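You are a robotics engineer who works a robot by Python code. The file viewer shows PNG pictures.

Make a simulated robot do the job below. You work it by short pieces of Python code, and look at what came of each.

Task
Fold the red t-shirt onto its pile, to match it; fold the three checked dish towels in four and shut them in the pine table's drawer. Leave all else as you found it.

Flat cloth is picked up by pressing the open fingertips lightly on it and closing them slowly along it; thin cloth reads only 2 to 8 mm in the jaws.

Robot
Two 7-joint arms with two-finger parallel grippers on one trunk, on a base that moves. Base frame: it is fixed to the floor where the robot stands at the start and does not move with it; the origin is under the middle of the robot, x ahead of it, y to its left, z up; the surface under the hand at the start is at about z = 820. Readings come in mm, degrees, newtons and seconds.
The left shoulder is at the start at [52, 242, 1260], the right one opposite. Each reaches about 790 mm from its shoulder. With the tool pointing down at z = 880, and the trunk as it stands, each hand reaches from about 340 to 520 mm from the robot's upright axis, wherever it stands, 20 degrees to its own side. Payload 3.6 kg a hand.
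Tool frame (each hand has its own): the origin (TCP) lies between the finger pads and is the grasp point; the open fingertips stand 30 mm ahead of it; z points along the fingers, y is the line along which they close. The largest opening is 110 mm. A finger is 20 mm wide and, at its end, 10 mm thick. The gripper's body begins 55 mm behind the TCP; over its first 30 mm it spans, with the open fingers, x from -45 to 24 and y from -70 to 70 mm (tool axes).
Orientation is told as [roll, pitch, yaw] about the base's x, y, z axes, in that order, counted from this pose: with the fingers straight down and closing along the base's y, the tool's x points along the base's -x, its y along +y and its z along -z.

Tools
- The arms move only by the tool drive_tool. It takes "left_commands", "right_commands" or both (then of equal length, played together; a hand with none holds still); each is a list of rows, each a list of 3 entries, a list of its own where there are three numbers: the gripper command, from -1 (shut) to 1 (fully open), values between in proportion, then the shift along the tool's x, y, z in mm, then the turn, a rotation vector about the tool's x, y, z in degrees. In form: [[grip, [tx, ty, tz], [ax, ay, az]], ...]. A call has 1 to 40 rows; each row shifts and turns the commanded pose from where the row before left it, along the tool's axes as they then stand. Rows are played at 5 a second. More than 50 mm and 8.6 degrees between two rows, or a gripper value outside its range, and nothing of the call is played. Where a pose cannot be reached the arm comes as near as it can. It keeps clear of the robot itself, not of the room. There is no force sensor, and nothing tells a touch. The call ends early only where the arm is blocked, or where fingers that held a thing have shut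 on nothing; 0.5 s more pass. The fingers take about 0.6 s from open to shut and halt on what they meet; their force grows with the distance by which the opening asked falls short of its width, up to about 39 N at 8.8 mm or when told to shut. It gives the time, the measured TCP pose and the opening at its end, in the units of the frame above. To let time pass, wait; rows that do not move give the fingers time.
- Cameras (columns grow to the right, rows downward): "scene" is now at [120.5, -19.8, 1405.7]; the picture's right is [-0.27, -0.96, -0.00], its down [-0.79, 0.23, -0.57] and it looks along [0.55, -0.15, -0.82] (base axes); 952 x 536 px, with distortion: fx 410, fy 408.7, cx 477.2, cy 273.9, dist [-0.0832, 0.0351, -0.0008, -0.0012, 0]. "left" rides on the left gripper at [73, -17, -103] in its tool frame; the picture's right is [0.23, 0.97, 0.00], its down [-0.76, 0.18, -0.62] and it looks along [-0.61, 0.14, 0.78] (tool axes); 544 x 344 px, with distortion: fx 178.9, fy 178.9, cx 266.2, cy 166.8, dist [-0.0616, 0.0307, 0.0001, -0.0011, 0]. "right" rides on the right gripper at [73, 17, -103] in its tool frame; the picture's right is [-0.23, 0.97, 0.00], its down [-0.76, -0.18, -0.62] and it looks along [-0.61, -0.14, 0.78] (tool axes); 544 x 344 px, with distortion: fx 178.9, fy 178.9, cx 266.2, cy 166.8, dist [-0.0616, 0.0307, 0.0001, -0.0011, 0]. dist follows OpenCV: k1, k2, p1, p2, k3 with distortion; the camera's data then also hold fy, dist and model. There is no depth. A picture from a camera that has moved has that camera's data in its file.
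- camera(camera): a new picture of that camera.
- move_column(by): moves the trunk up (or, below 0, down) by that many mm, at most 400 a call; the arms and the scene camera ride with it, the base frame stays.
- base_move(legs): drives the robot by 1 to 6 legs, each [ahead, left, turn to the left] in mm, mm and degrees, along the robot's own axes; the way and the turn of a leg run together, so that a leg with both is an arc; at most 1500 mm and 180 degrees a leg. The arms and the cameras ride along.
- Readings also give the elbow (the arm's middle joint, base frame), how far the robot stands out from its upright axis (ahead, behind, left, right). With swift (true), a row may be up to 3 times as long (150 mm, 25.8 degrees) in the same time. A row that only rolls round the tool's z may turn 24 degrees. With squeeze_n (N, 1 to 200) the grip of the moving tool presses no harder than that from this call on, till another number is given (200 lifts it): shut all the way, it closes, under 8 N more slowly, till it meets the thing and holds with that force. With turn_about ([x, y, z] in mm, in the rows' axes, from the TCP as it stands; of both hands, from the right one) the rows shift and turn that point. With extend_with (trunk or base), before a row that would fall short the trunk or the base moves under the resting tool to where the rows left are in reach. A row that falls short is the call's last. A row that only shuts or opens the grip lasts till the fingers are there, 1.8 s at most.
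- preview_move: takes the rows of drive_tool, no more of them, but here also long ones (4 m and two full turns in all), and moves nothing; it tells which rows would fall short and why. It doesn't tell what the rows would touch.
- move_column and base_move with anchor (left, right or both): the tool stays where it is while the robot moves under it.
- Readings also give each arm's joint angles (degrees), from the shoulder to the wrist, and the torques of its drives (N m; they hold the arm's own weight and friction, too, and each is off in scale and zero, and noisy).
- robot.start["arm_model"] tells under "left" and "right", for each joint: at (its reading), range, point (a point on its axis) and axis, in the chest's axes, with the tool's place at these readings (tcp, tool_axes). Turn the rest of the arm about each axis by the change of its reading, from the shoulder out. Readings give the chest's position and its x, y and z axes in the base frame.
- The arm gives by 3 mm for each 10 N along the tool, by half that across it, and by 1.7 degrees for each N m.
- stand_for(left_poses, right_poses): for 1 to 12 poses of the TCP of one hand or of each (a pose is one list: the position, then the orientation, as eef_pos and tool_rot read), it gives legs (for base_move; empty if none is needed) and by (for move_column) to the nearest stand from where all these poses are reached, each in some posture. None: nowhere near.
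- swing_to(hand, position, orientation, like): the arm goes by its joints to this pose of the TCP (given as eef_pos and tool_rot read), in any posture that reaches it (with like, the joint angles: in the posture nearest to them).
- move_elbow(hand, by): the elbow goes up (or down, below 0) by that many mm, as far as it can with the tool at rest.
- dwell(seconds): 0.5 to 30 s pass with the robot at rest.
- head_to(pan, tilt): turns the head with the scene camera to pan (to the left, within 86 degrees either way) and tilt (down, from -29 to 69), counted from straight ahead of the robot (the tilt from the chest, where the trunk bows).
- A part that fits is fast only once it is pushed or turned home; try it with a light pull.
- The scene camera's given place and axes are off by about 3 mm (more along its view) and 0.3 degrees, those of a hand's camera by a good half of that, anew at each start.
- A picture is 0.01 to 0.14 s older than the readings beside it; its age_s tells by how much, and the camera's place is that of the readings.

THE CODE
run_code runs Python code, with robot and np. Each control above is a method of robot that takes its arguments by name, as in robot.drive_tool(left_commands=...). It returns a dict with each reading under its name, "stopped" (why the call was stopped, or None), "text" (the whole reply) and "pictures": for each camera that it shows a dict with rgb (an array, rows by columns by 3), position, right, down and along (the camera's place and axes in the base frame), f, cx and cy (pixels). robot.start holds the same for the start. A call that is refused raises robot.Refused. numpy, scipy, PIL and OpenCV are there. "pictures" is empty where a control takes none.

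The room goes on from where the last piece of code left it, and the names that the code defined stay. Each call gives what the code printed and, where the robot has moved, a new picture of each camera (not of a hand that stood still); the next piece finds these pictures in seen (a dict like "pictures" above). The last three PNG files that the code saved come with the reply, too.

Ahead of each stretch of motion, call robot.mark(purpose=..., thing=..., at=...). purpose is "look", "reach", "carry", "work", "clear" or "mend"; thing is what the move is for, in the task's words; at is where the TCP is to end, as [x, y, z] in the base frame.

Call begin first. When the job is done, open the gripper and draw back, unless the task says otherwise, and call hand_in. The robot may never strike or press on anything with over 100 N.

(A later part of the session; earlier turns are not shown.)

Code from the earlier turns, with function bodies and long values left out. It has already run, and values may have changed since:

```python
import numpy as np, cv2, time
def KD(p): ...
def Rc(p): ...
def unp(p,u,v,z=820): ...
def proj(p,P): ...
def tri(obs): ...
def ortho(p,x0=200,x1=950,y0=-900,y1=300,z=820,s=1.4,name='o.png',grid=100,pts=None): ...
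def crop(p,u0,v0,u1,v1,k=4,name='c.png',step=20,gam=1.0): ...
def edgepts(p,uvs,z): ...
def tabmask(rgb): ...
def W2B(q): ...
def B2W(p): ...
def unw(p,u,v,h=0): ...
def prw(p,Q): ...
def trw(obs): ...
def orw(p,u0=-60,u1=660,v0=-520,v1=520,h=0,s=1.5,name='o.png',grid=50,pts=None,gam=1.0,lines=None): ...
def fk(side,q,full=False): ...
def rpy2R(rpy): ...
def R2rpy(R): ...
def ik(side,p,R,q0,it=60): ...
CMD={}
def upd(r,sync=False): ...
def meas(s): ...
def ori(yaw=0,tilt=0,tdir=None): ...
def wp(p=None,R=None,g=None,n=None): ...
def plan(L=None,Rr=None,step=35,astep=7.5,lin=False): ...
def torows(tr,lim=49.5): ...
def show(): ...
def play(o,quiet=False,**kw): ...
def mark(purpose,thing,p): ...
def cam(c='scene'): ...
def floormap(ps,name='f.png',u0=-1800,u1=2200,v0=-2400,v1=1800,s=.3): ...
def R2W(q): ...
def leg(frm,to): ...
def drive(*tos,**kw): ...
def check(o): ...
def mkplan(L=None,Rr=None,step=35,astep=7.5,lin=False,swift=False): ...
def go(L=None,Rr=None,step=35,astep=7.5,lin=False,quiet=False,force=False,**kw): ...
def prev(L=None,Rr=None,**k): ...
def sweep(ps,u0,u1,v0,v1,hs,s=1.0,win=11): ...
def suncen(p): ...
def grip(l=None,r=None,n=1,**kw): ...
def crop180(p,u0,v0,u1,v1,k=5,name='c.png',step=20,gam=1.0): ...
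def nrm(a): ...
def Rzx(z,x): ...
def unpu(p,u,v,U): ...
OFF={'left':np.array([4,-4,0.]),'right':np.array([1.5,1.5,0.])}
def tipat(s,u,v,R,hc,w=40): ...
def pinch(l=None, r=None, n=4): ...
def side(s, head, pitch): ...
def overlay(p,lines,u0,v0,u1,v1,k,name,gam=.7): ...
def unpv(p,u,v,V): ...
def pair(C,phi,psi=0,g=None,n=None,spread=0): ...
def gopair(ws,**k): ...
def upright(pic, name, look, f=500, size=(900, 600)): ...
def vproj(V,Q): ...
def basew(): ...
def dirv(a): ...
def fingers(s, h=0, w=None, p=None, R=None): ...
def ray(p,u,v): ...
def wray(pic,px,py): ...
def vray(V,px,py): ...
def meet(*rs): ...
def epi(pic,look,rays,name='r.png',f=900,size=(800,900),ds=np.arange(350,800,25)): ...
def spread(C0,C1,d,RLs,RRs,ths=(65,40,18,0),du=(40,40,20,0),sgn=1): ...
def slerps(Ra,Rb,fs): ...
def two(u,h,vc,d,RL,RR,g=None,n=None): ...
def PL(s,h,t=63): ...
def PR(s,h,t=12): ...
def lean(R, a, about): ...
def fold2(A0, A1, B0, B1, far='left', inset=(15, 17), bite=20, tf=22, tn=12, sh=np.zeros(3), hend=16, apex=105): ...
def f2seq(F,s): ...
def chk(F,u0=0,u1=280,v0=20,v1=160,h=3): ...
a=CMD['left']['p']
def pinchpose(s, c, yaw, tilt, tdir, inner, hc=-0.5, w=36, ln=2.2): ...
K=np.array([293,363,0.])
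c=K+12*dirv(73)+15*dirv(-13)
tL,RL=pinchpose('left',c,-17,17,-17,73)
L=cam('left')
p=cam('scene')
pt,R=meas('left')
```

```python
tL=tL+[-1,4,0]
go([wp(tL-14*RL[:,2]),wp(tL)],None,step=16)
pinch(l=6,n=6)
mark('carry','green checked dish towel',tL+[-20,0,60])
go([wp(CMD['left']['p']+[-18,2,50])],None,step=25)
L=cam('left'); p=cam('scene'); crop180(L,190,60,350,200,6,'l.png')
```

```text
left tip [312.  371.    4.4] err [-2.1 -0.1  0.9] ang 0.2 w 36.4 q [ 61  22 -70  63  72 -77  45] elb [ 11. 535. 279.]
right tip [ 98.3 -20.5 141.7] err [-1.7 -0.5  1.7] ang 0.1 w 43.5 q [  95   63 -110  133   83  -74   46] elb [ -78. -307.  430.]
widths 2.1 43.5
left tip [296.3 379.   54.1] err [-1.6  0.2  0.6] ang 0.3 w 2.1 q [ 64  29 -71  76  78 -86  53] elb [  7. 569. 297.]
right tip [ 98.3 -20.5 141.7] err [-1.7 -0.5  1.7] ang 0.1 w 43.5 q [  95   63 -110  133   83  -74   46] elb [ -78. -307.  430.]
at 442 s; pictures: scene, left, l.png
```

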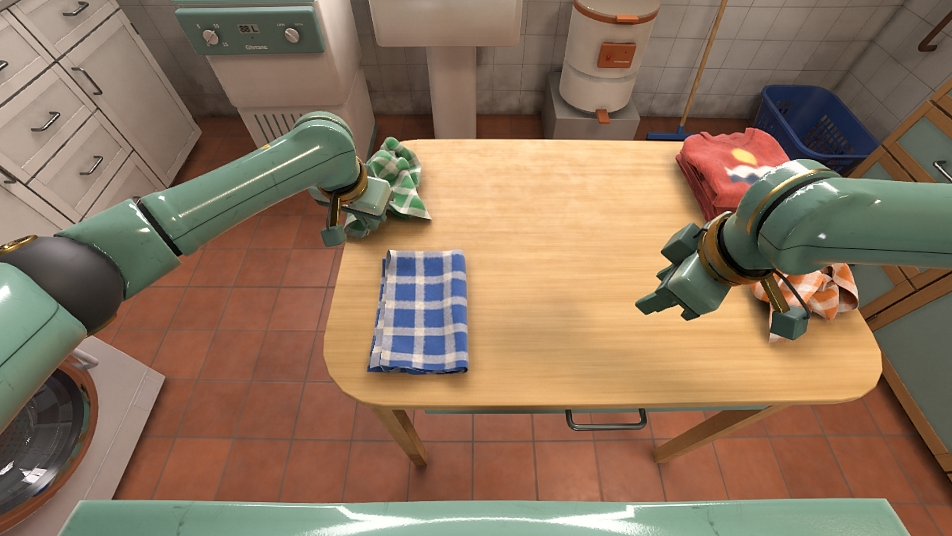

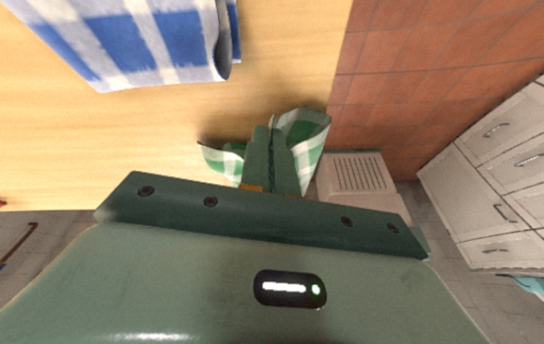

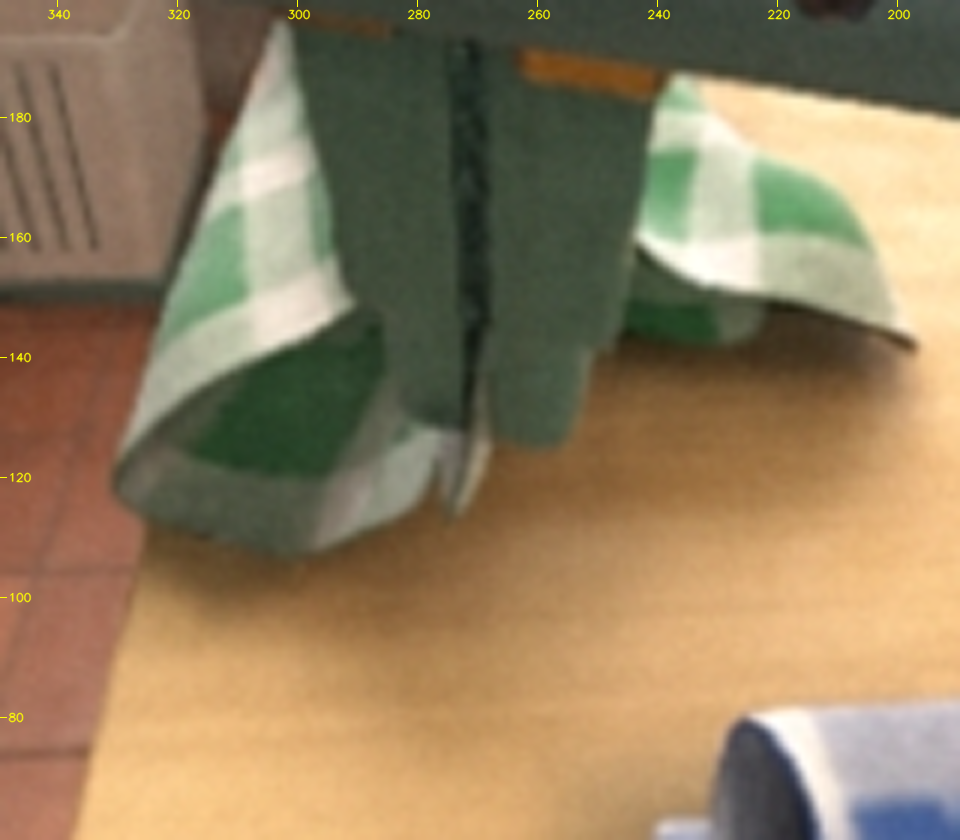

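```python
mark('carry','green checked dish towel',(60,110,585))
Lw=[wp((305,365,200),ori(-35,28,-15)),wp((295,335,400),ori(-60,45,-12)),wp((250,300,560),ori(-80,50,-10)),wp((170,265,585),ori(-90,42,-10))]
Rw=[wp((105,-25,160),ori(55,28,40)),wp((115,-30,200),ori(60,42,52)),wp((120,-20,250),ori(65,58,62)),wp((120,0,300),ori(68,70,68))]
go(Lw,Rw,step=40)
drive((-390,50,0))
upd(robot.dwell(seconds=1.5))
p=cam('scene'); Rr=cam('right'); L=cam('left'); show()
crop(p,330,0,610,300,3,'c.png',gam=.8); V=epi(Rr,meas('left')[0]-[0,0,300],[],f=600,size=(800,900))
```

```text
left tip [168.2 264.6 585.5] err [-1.8 -0.4  0.5] ang 0.3 w 2.0 q [ 128   24  -69   99  133 -128   32] elb [  1. 543. 611.]
right tip [117.6  -0.5 301.9] err [-2.4 -0.5  1.9] ang 0.4 w 43.5 q [ 89  87 -96 126 158 -34 -66] elb [-197. -351.  431.]
base [-387.8   45.6    0.6] None [470.0, 330.0, 410.0, 620.0]
left tip [ 74.  117.1 585.6] err [-0.3 -0.3  0.1] ang 0.0 w 2.0 q [ 128   24  -69   99  133 -128   32] elb [-96. 394. 611.]
right tip [  24.8 -148.4  301.6] err [-0.3 -0.2  0. ] ang 0.0 w 43.5 q [ 89  87 -96 126 157 -34 -66] elb [-286. -502.  431.]
at 451 s; pictures: scene, right, left, c.png, r.png
```

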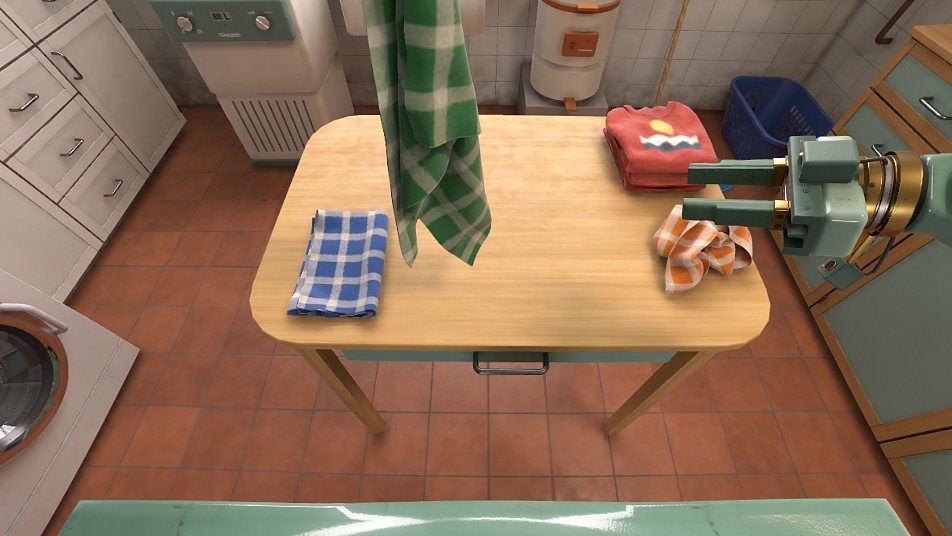

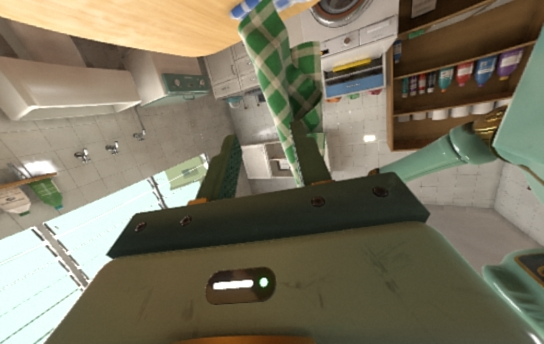

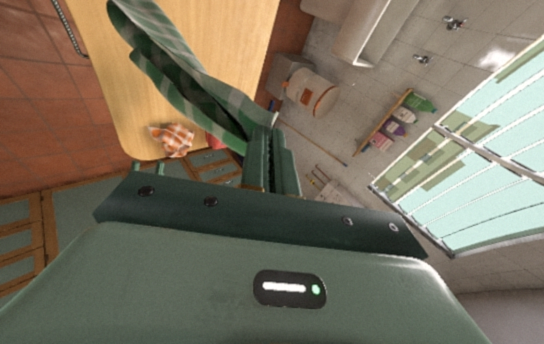

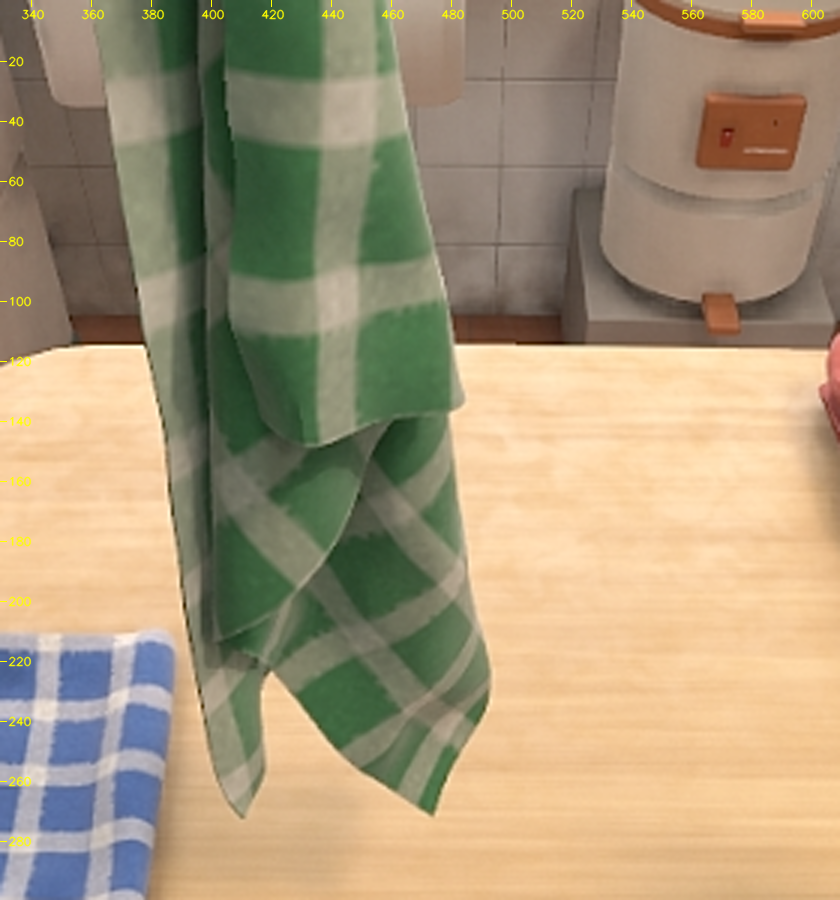

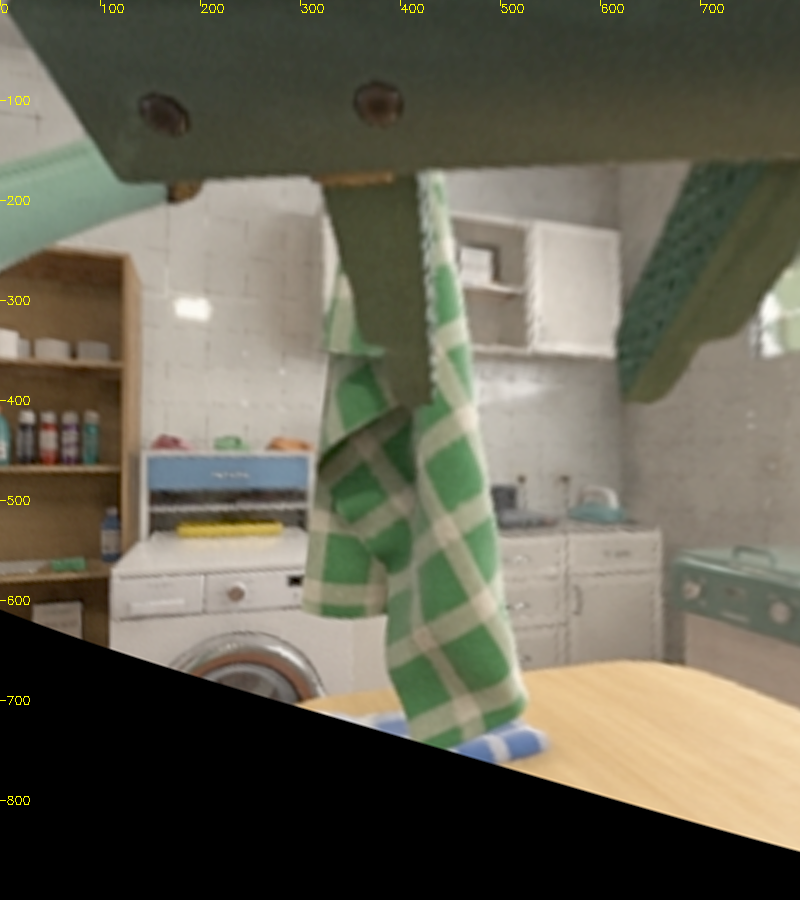

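```python
c,d=wray(p,484,135)
for u in (10,30,50,70): X=c+d*(u-c[0])/d[0]; print(X,np.linalg.norm(X-meas('left')[0]))
print(meet((c,d),vray(V,375,352)))
mark('reach','green checked dish towel',(25,-45,335))
go(None,[wp((25,-45,335),ori(80,82),g=44)],step=40)
p=cam('scene'); Rr=cam('right')
crop(p,400,40,600,220,5,'c.png',gam=.7)
V=epi(Rr,(40,50,330),[wray(p,484,135)],f=800,size=(900,800),ds=np.arange(330,600,10))
```

```text
[ 10.   46.3 376.3] 229.99272521919482
[ 30.   46.1 361.2] 239.43049938140726
[ 50.   45.8 346.1] 251.02548586376759
[ 70.   45.5 331. ] 264.49413076868746
(array([ 42. ,  47.6, 344.9]), array([6., 6.]))
left tip [ 74.3 117.4 585.5] err [ 0.1 -0.1  0. ] ang 0.0 w 2.0 q [ 128   24  -69   99  133 -128   32] elb [-96. 394. 611.]
right tip [ 24.8 -45.  335.9] err [-0.2  0.   0.9] ang 0.3 w 43.5 q [ 70  70 -76 124 164 -31 -73] elb [-208. -474.  389.]
at 453 s; pictures: scene, right, c.png, r.png
```

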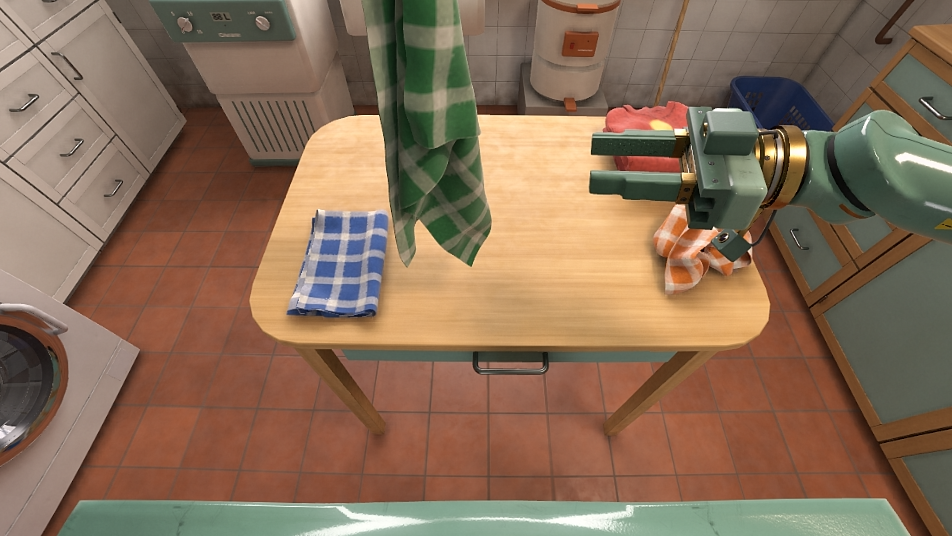

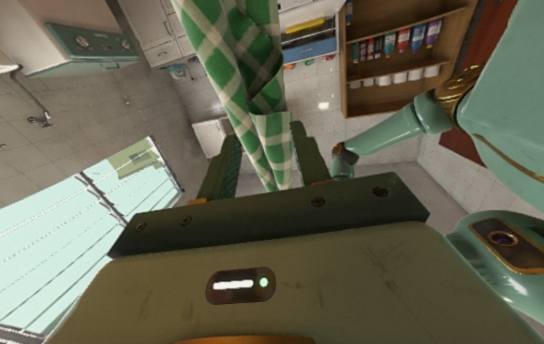

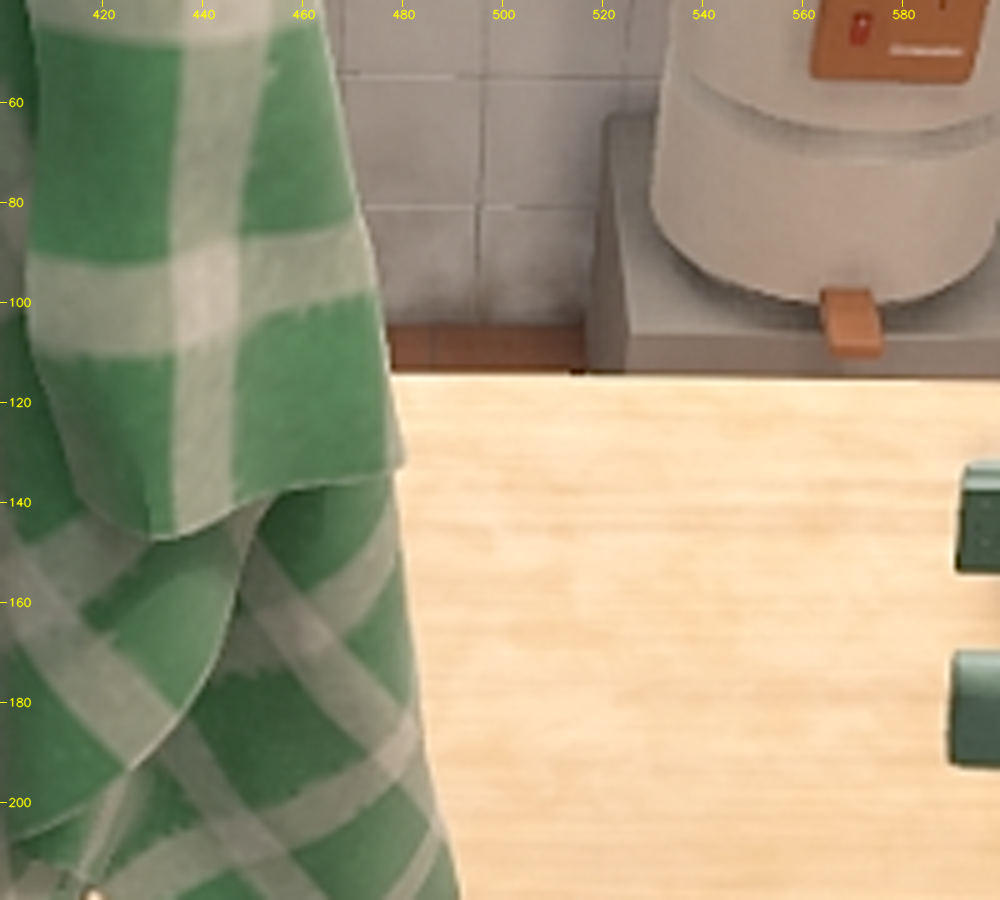

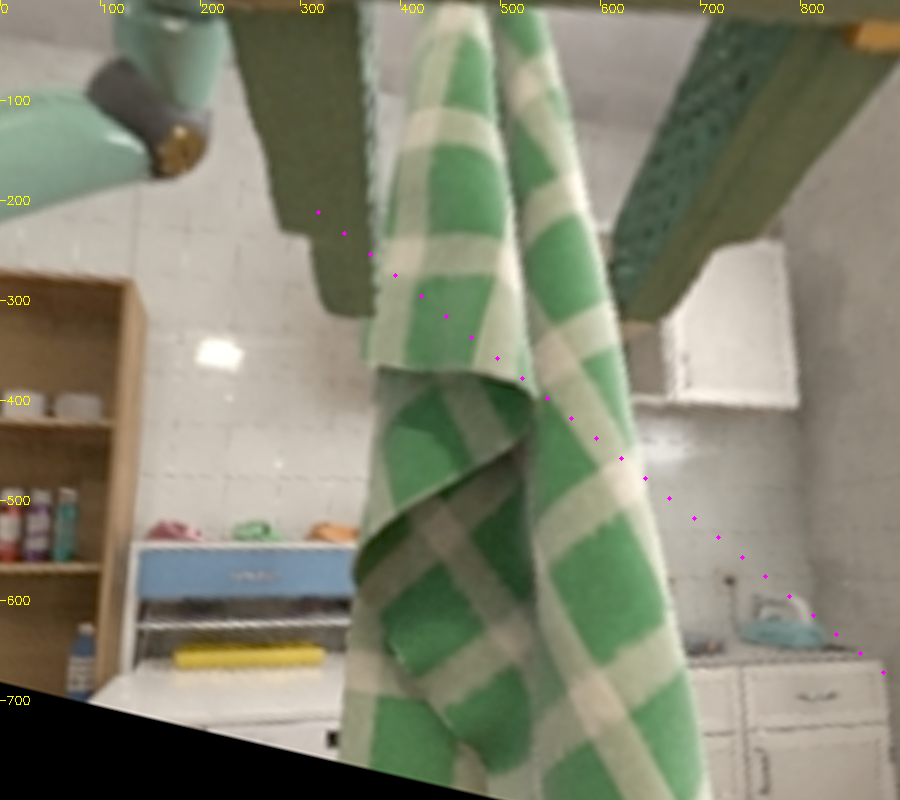

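```python
for y,t,td in ((40,25,-20),(30,15,-20),(20,15,-20),(20,30,-40),(10,20,-20)):
    print(y,t); prev([wp((72,118,565),ori(-40,28,-12)),wp((70,120,545),ori(y,t,td))],None,astep=6)
```

```text
40 25
23 rows: every row is in reach
30 15
21 rows: every row is in reach
20 15
20 rows: every row is in reach
20 30
20 rows: every row is in reach
10 20
18 rows: every row is in reach
at 454 s; pictures: scene
```

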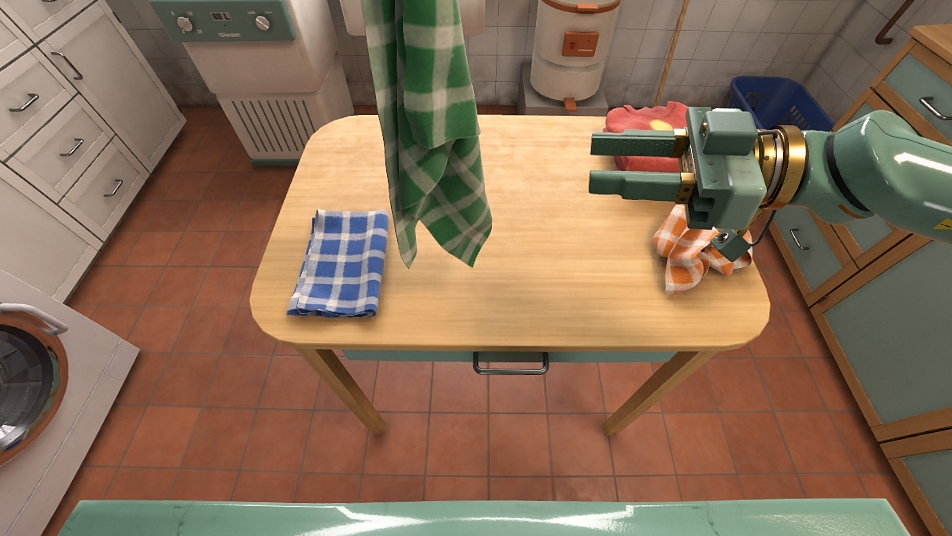

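```python
mark('work','green checked dish towel',(70,120,555))
go([wp((72,118,570),ori(-40,28,-12)),wp((70,120,555),ori(38,18,-20))],None,astep=7)
upd(robot.dwell(seconds=2))
p=cam('scene'); Rr=cam('right')
crop(p,340,0,540,300,3,'c.png',gam=.8); V=epi(Rr,(60,100,300),[],f=800,size=(900,800))
```

```text
left tip [ 68.9 119.8 555.4] err [-1.1 -0.2  0.4] ang 0.2 w 2.0 q [ 148   20 -104   81  161 -109  132] elb [-149.  372.  676.]
right tip [ 24.9 -44.8 335.4] err [-0.1  0.2  0.4] ang 0.3 w 43.5 q [ 70  70 -76 124 164 -31 -73] elb [-207. -474.  389.]
at 460 s; pictures: scene, left, c.png, r.png
```

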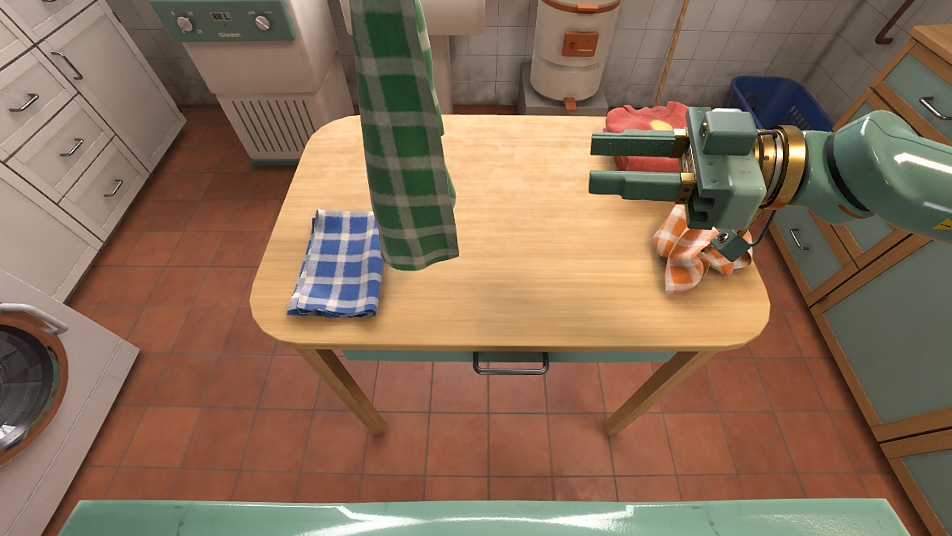

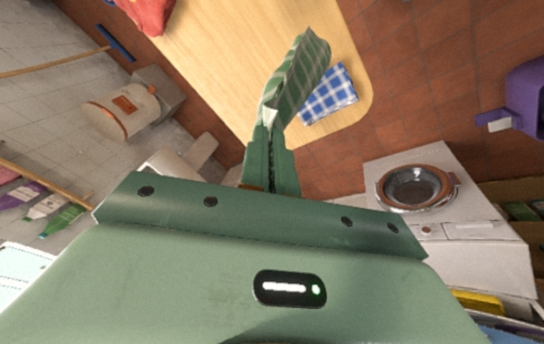

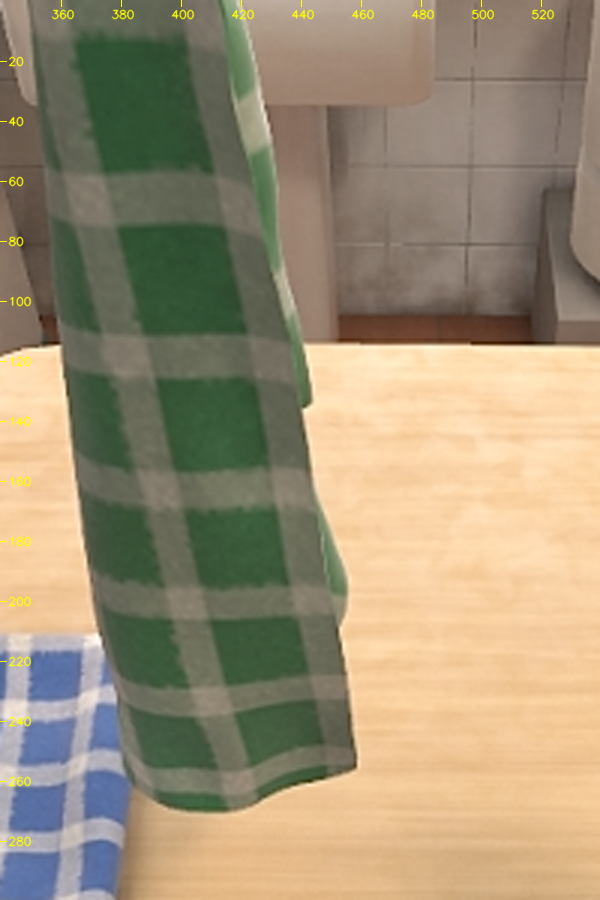

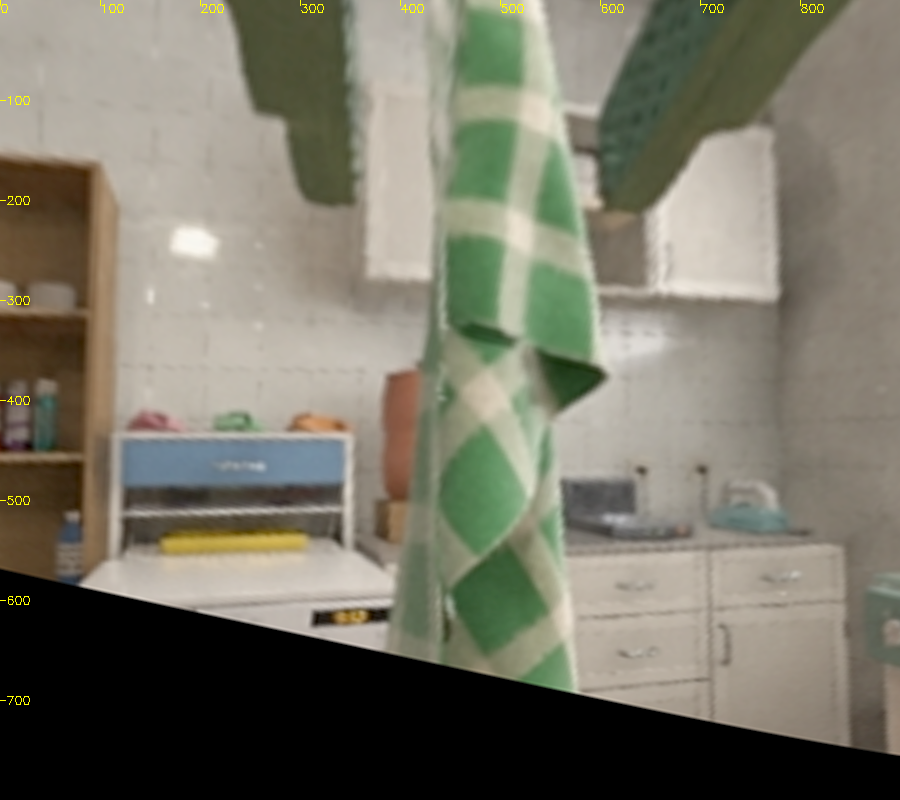

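```python
c,d=wray(p,458,256)
for u in (20,40,60,80): X=c+d*(u-c[0])/d[0]; print(X,np.linalg.norm(X-meas('left')[0]))
mark('reach','green checked dish towel',(45,-10,160))
go(None,[wp((42,-10,160),ori(78,72),g=50)],step=40)
p=cam('scene'); Rr=cam('right')
crop(p,380,170,560,310,5,'c.png',gam=.7)
V=epi(Rr,(50,80,160),[wray(p,458,256)],f=700,size=(900,800),ds=np.arange(450,700,10))
```

```text
[ 20.   74.3 199. ] 362.5167861715718
[ 40.   76.1 172. ] 386.8923949112612
[ 60.   77.8 145. ] 412.5767947352935
[ 80.   79.5 117.9] 439.340504845384
left tip [ 68.9 119.8 555.4] err [-1.1 -0.2  0.4] ang 0.2 w 2.0 q [ 148   20 -104   81  161 -109  132] elb [-149.  372.  675.]
right tip [ 41.5  -9.5 160.1] err [-0.5  0.5  0.1] ang 0.2 w 50.5 q [ 50  54 -74 110 136 -27 -70] elb [-184. -428.  301.]
at 462 s; pictures: scene, right, c.png, r.png
```

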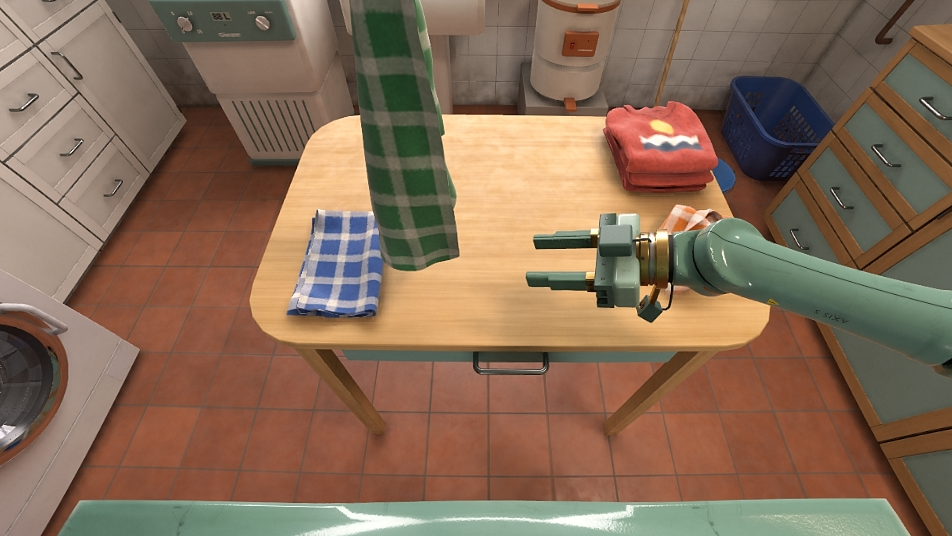

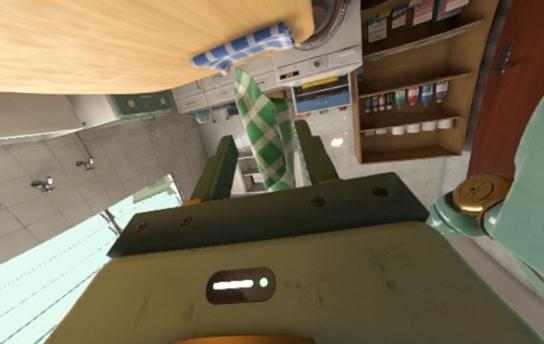

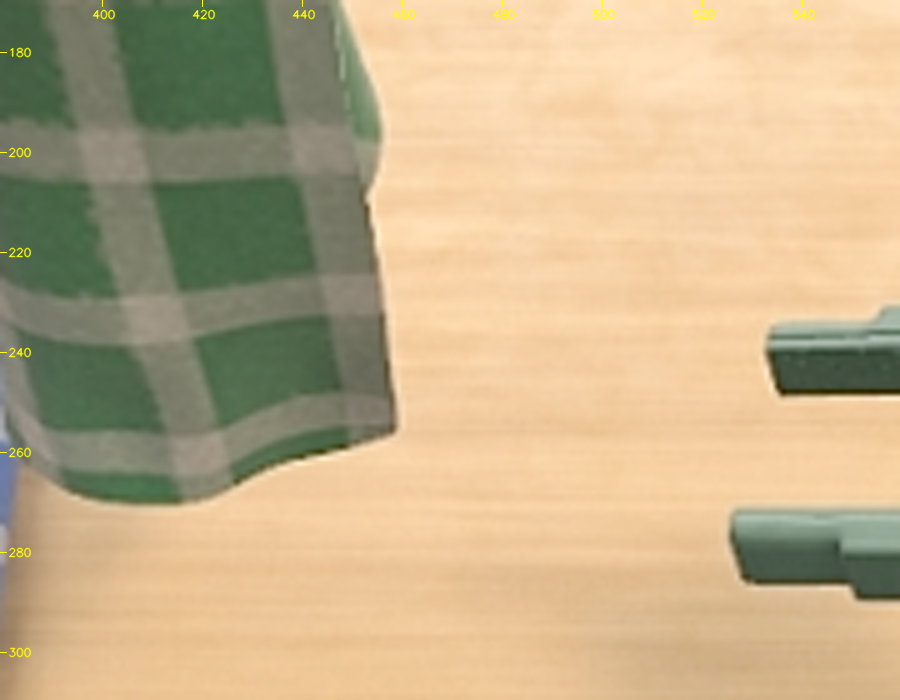

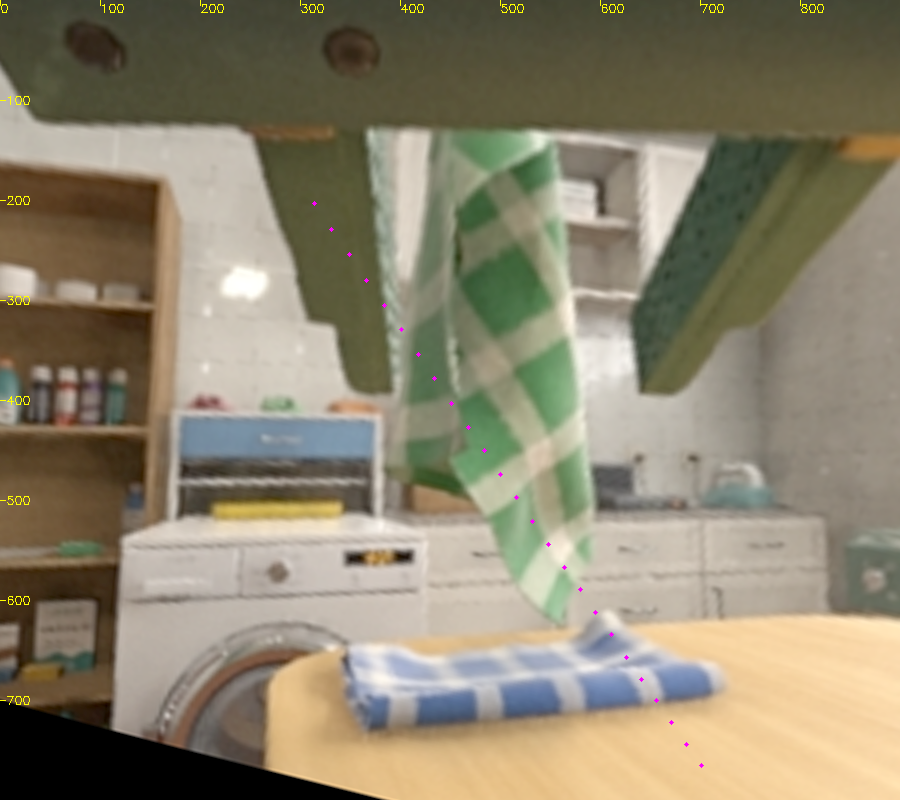

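```python
X,e=meet(wray(p,458.7,255.8),vray(V,466,428)); print(X,e, meet(wray(p,418,270),vray(V,390,470)))
RR=ori(88,76); t=X+np.array([-2,24,11])+OFF['right']*0.5
mark('reach','green checked dish towel',t)
go(None,[wp(t+[0,-45,2],RR,g=34),wp(t)],step=25)
p=cam('scene'); Rr=cam('right')
crop(p,380,170,560,310,5,'c.png',gam=.7); crop180(Rr,200,70,350,200,6,'d.png',gam=.6)
```

```text
[ 55.3  76.6 150.5] [0.6 0.6] (array([ 39.2, 130.4, 138. ]), array([2.1, 2.1]))
left tip [ 69.4 120.1 555.2] err [-0.6  0.1  0.2] ang 0.2 w 2.0 q [ 148   20 -104   81  161 -109  132] elb [-149.  372.  676.]
right tip [ 54.3 101.6 161.8] err [0.3 0.3 0.3] ang 0.2 w 33.5 q [ 54  34 -75  95 138 -34 -70] elb [-123. -342.  265.]
at 463 s; pictures: scene, right, c.png, d.png
```

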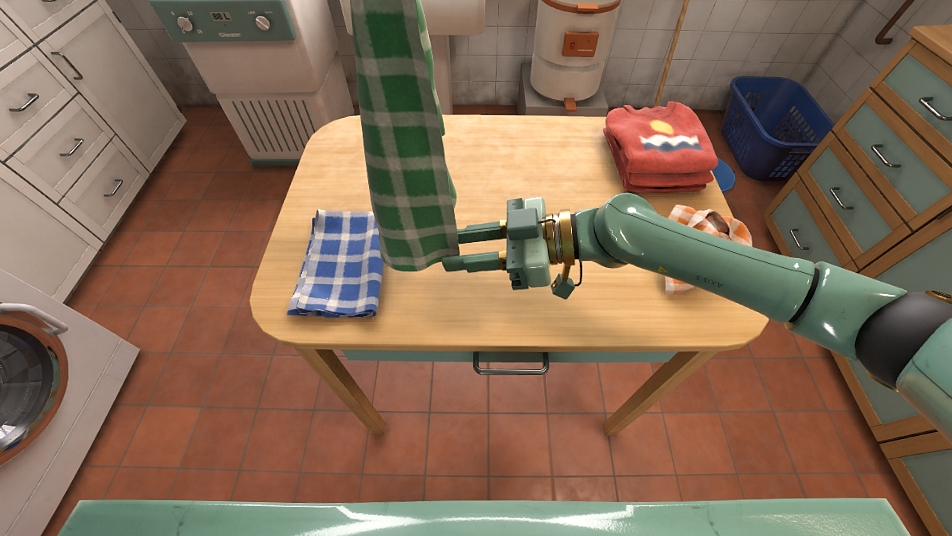

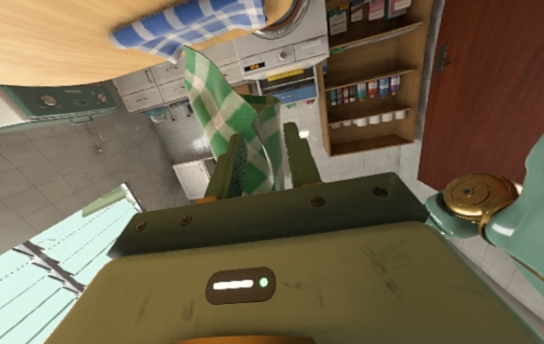

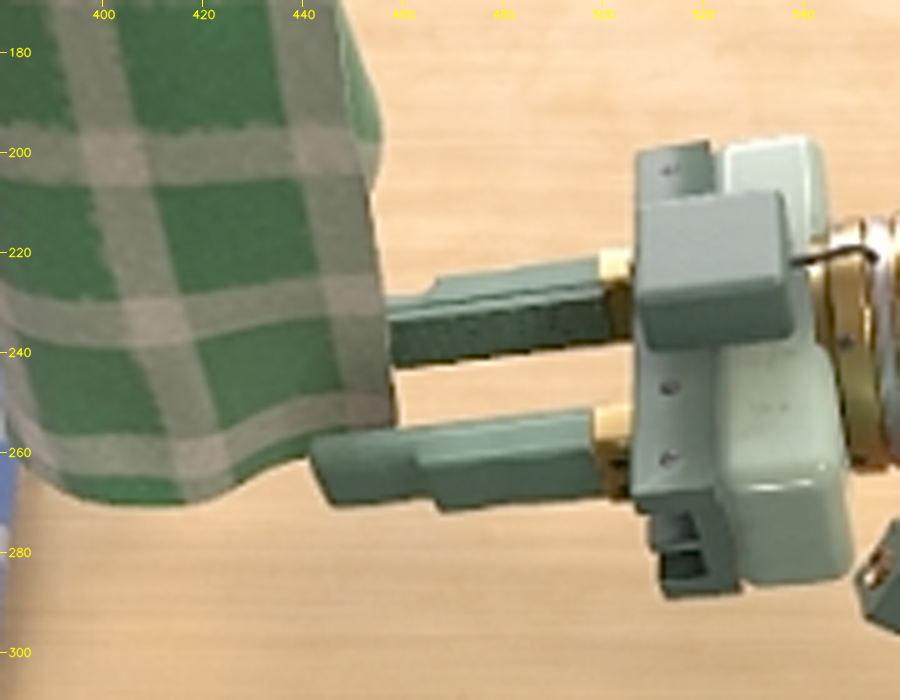

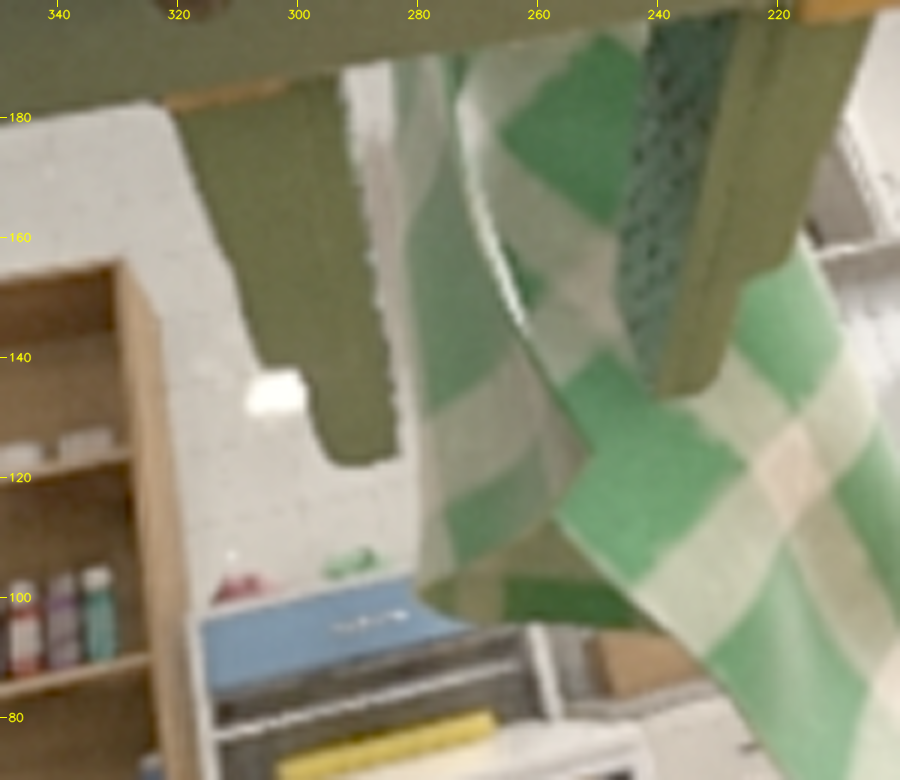

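```python
X,e=trw([(p,458.7,255.5),(Rr,251,124)]); pt,R=meas('right'); print(X,e,(X-pt)@R)
go(None,[wp(CMD['right']['p']+[0,3,-4],n=1),wp(CMD['right']['p']+[-1,3,-4],g=0,n=3)],step=12)
print(np.linalg.norm(meas('left')[0]-meas('right')[0]))
p=cam('scene'); Rr=cam('right'); crop(p,380,170,560,310,5,'c.png',gam=.7)
C0=(CMD['left']['p']+CMD['right']['p'])/2; fs=[.28,.55,.8,1]
for yl,tl,td in ((45,35,-70),(40,30,-60),(30,30,-60)):
    RL1=ori(yl,tl,td); RRs=[ori(90,58,88),ori(92,36,85),ori(92,18,70),ori(92,10,50)]
    Lw,Rw=spread(C0,(-62,20,330),385,slerps(CMD['left']['R'],RL1,fs),RRs,du=(20,20,10,0))
    print(yl); prev(Lw,Rw)
```

```text
[ 59.1  77.2 144.6] [1.8 1.8] [ 22.5  -5.6 -19.4]
left tip [ 69.3 120.  555.2] err [-0.7 -0.   0.2] ang 0.2 w 2.0 q [ 148   20 -104   81  161 -109  132] elb [-149.  372.  676.]
right tip [ 53.6 103.9 157.9] err [ 0.5 -0.4  0.4] ang 0.1 w 1.9 q [ 53  34 -75  94 138 -34 -71] elb [-123. -340.  262.]
397.92007196930814
45
14 rows: every row is in reach
40
14 rows: left hand would fall short: row 14 (row 14: joint 4 at its end (1 is at the shoulder); short by 10.0 mm and 1.0 degrees; the last pose is in reach with the trunk moved by -50.0 mm; with extend_with the robot looks for a place from which the rows are in reach)
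30
14 rows: left hand would fall short: row 14 (row 14: joint 4 at its end (1 is at the shoulder); short by 10.0 mm and 1.0 degrees; the last pose is in reach with the trunk moved by -50.0 mm; with extend_with the robot looks for a place from which the rows are in reach)
at 465 s; pictures: scene, right, c.png
```

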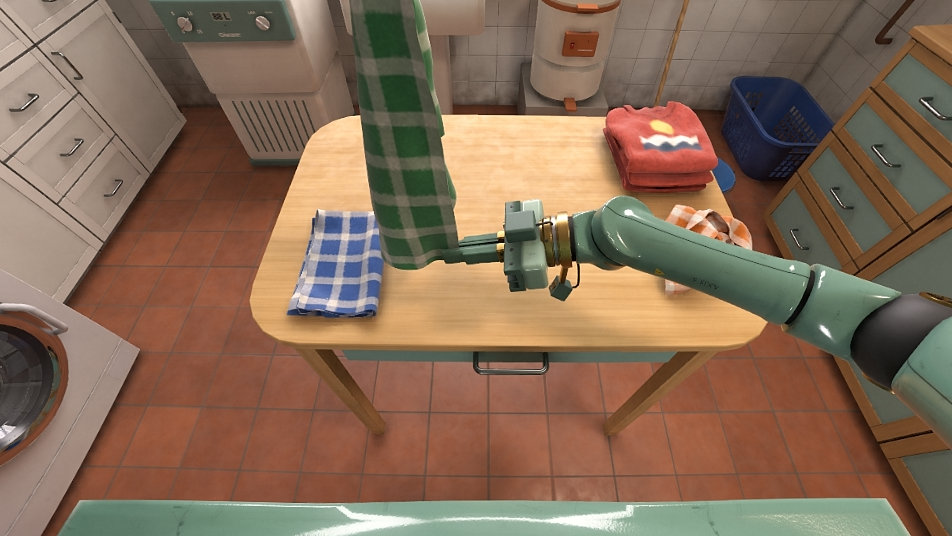

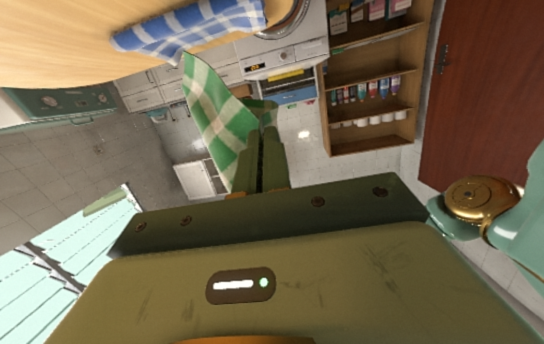

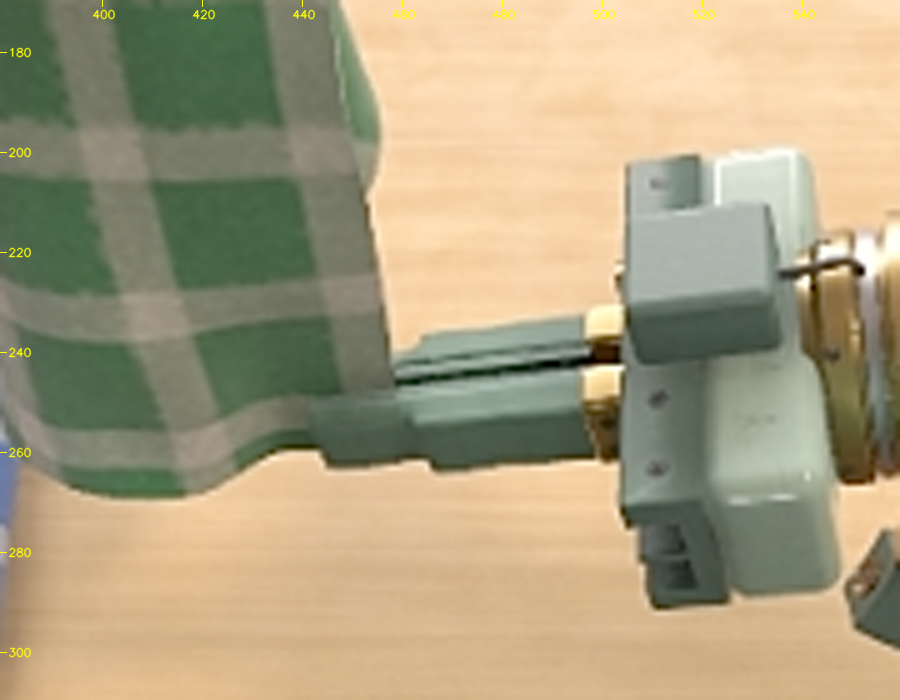

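```python
vc=-25; d=386
RL1=ori(45,35,-72); RRs=[ori(90,58,88),ori(92,36,85),ori(92,18,70),ori(92,6,50)]
Lw,Rw=spread(C0,(-55,-10,335),d,slerps(CMD['left']['R'],RL1,fs),RRs,du=(20,20,10,0))
a,b=two(-62,165,vc,d,ori(45,32,-80),ori(92,0,0)); Lw.append(a); Rw.append(b)
mark('work','green checked dish towel',(-62,vc,165))
go(Lw,Rw,step=26)
p=cam('scene'); Rr=cam('right'); L=cam('left'); crop180(L,170,40,370,200,5,'l.png',gam=.7)
```

```text
left tip [-61.3 168.3 165.5] err [0.7 0.3 0.5] ang 0.1 w 2.0 q [ 100   59 -117  138   87  -48  138] elb [-157.  548.  443.]
right tip [ -61.  -217.5  165.4] err [1.  0.5 0.4] ang 0.2 w 1.9 q [ 103   68 -111  136  110  -94    6] elb [-189. -469.  448.]
at 471 s; pictures: scene, right, left, l.png
```

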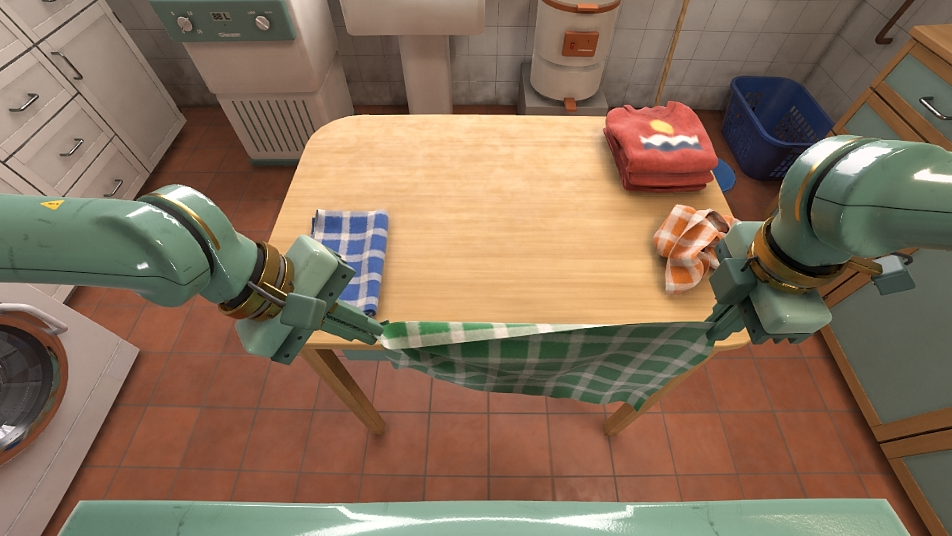

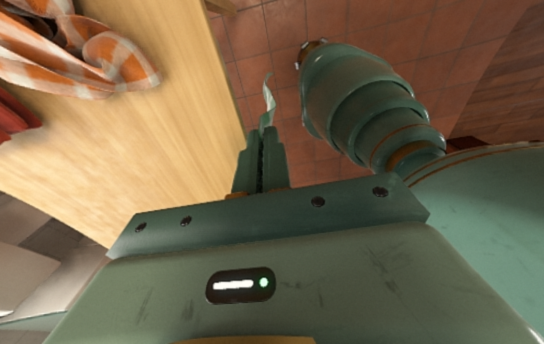

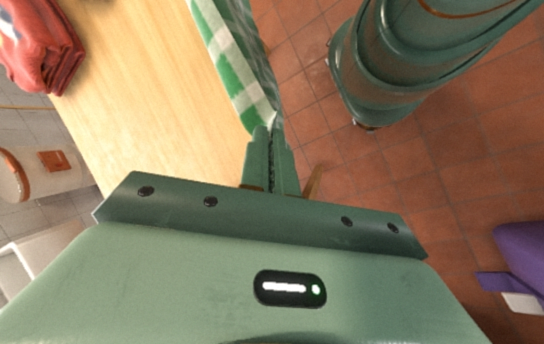

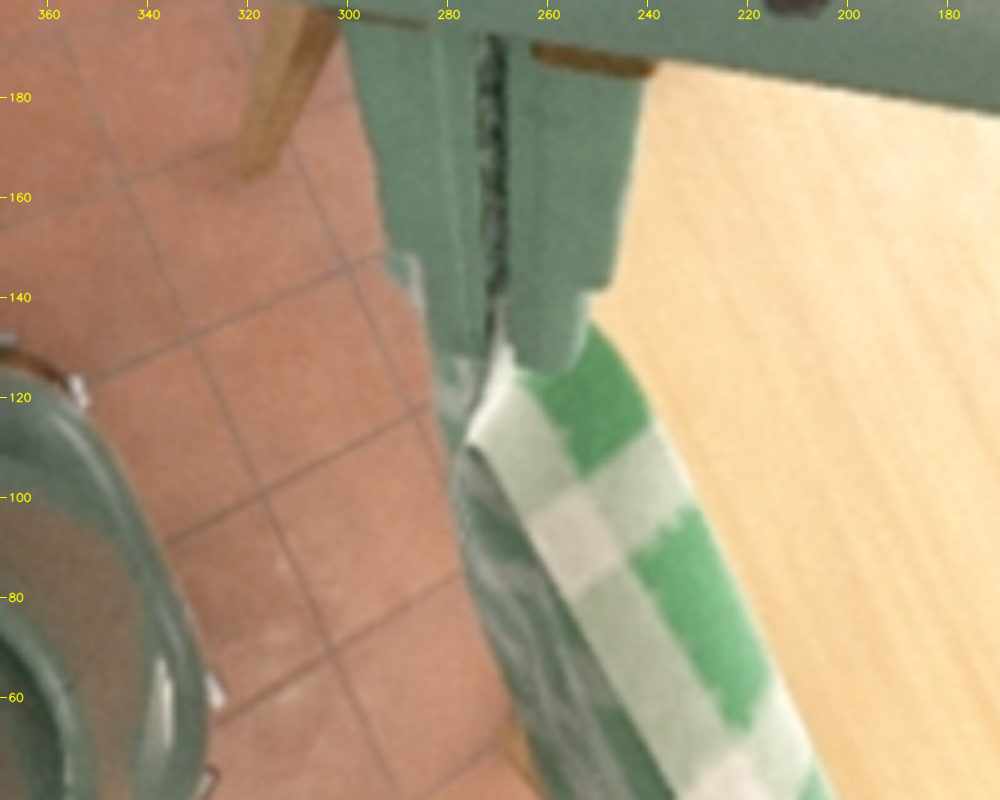

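```python
ws=[two(20,125,vc,d,ori(48,45,-75),ori(92,12,0)),two(130,105,vc,d,ori(50,55,-68),ori(92,28,0)),two(236,100,vc,d,ori(50,60,-60),ori(92,42,0))]
mark('work','green checked dish towel',(236,vc,100))
gopair(ws,step=22)
p=cam('scene'); Rr=cam('right'); L=cam('left')
orw(p,-50,350,-300,260,h=1,s=2,name='o.png')
```

```text
left tip [236.4 167.8 100.6] err [ 0.4 -0.2  0.6] ang 0.2 w 2.0 q [ 64  36 -79  68 136 -34  50] elb [-106.  453.  304.]
right tip [ 236.7 -217.4  100.9] err [0.7 0.6 0.9] ang 0.0 w 1.9 q [  81   47 -102   92   50  -54   -4] elb [-107. -398.  377.]
at 475 s; pictures: scene, right, left, o.png
```

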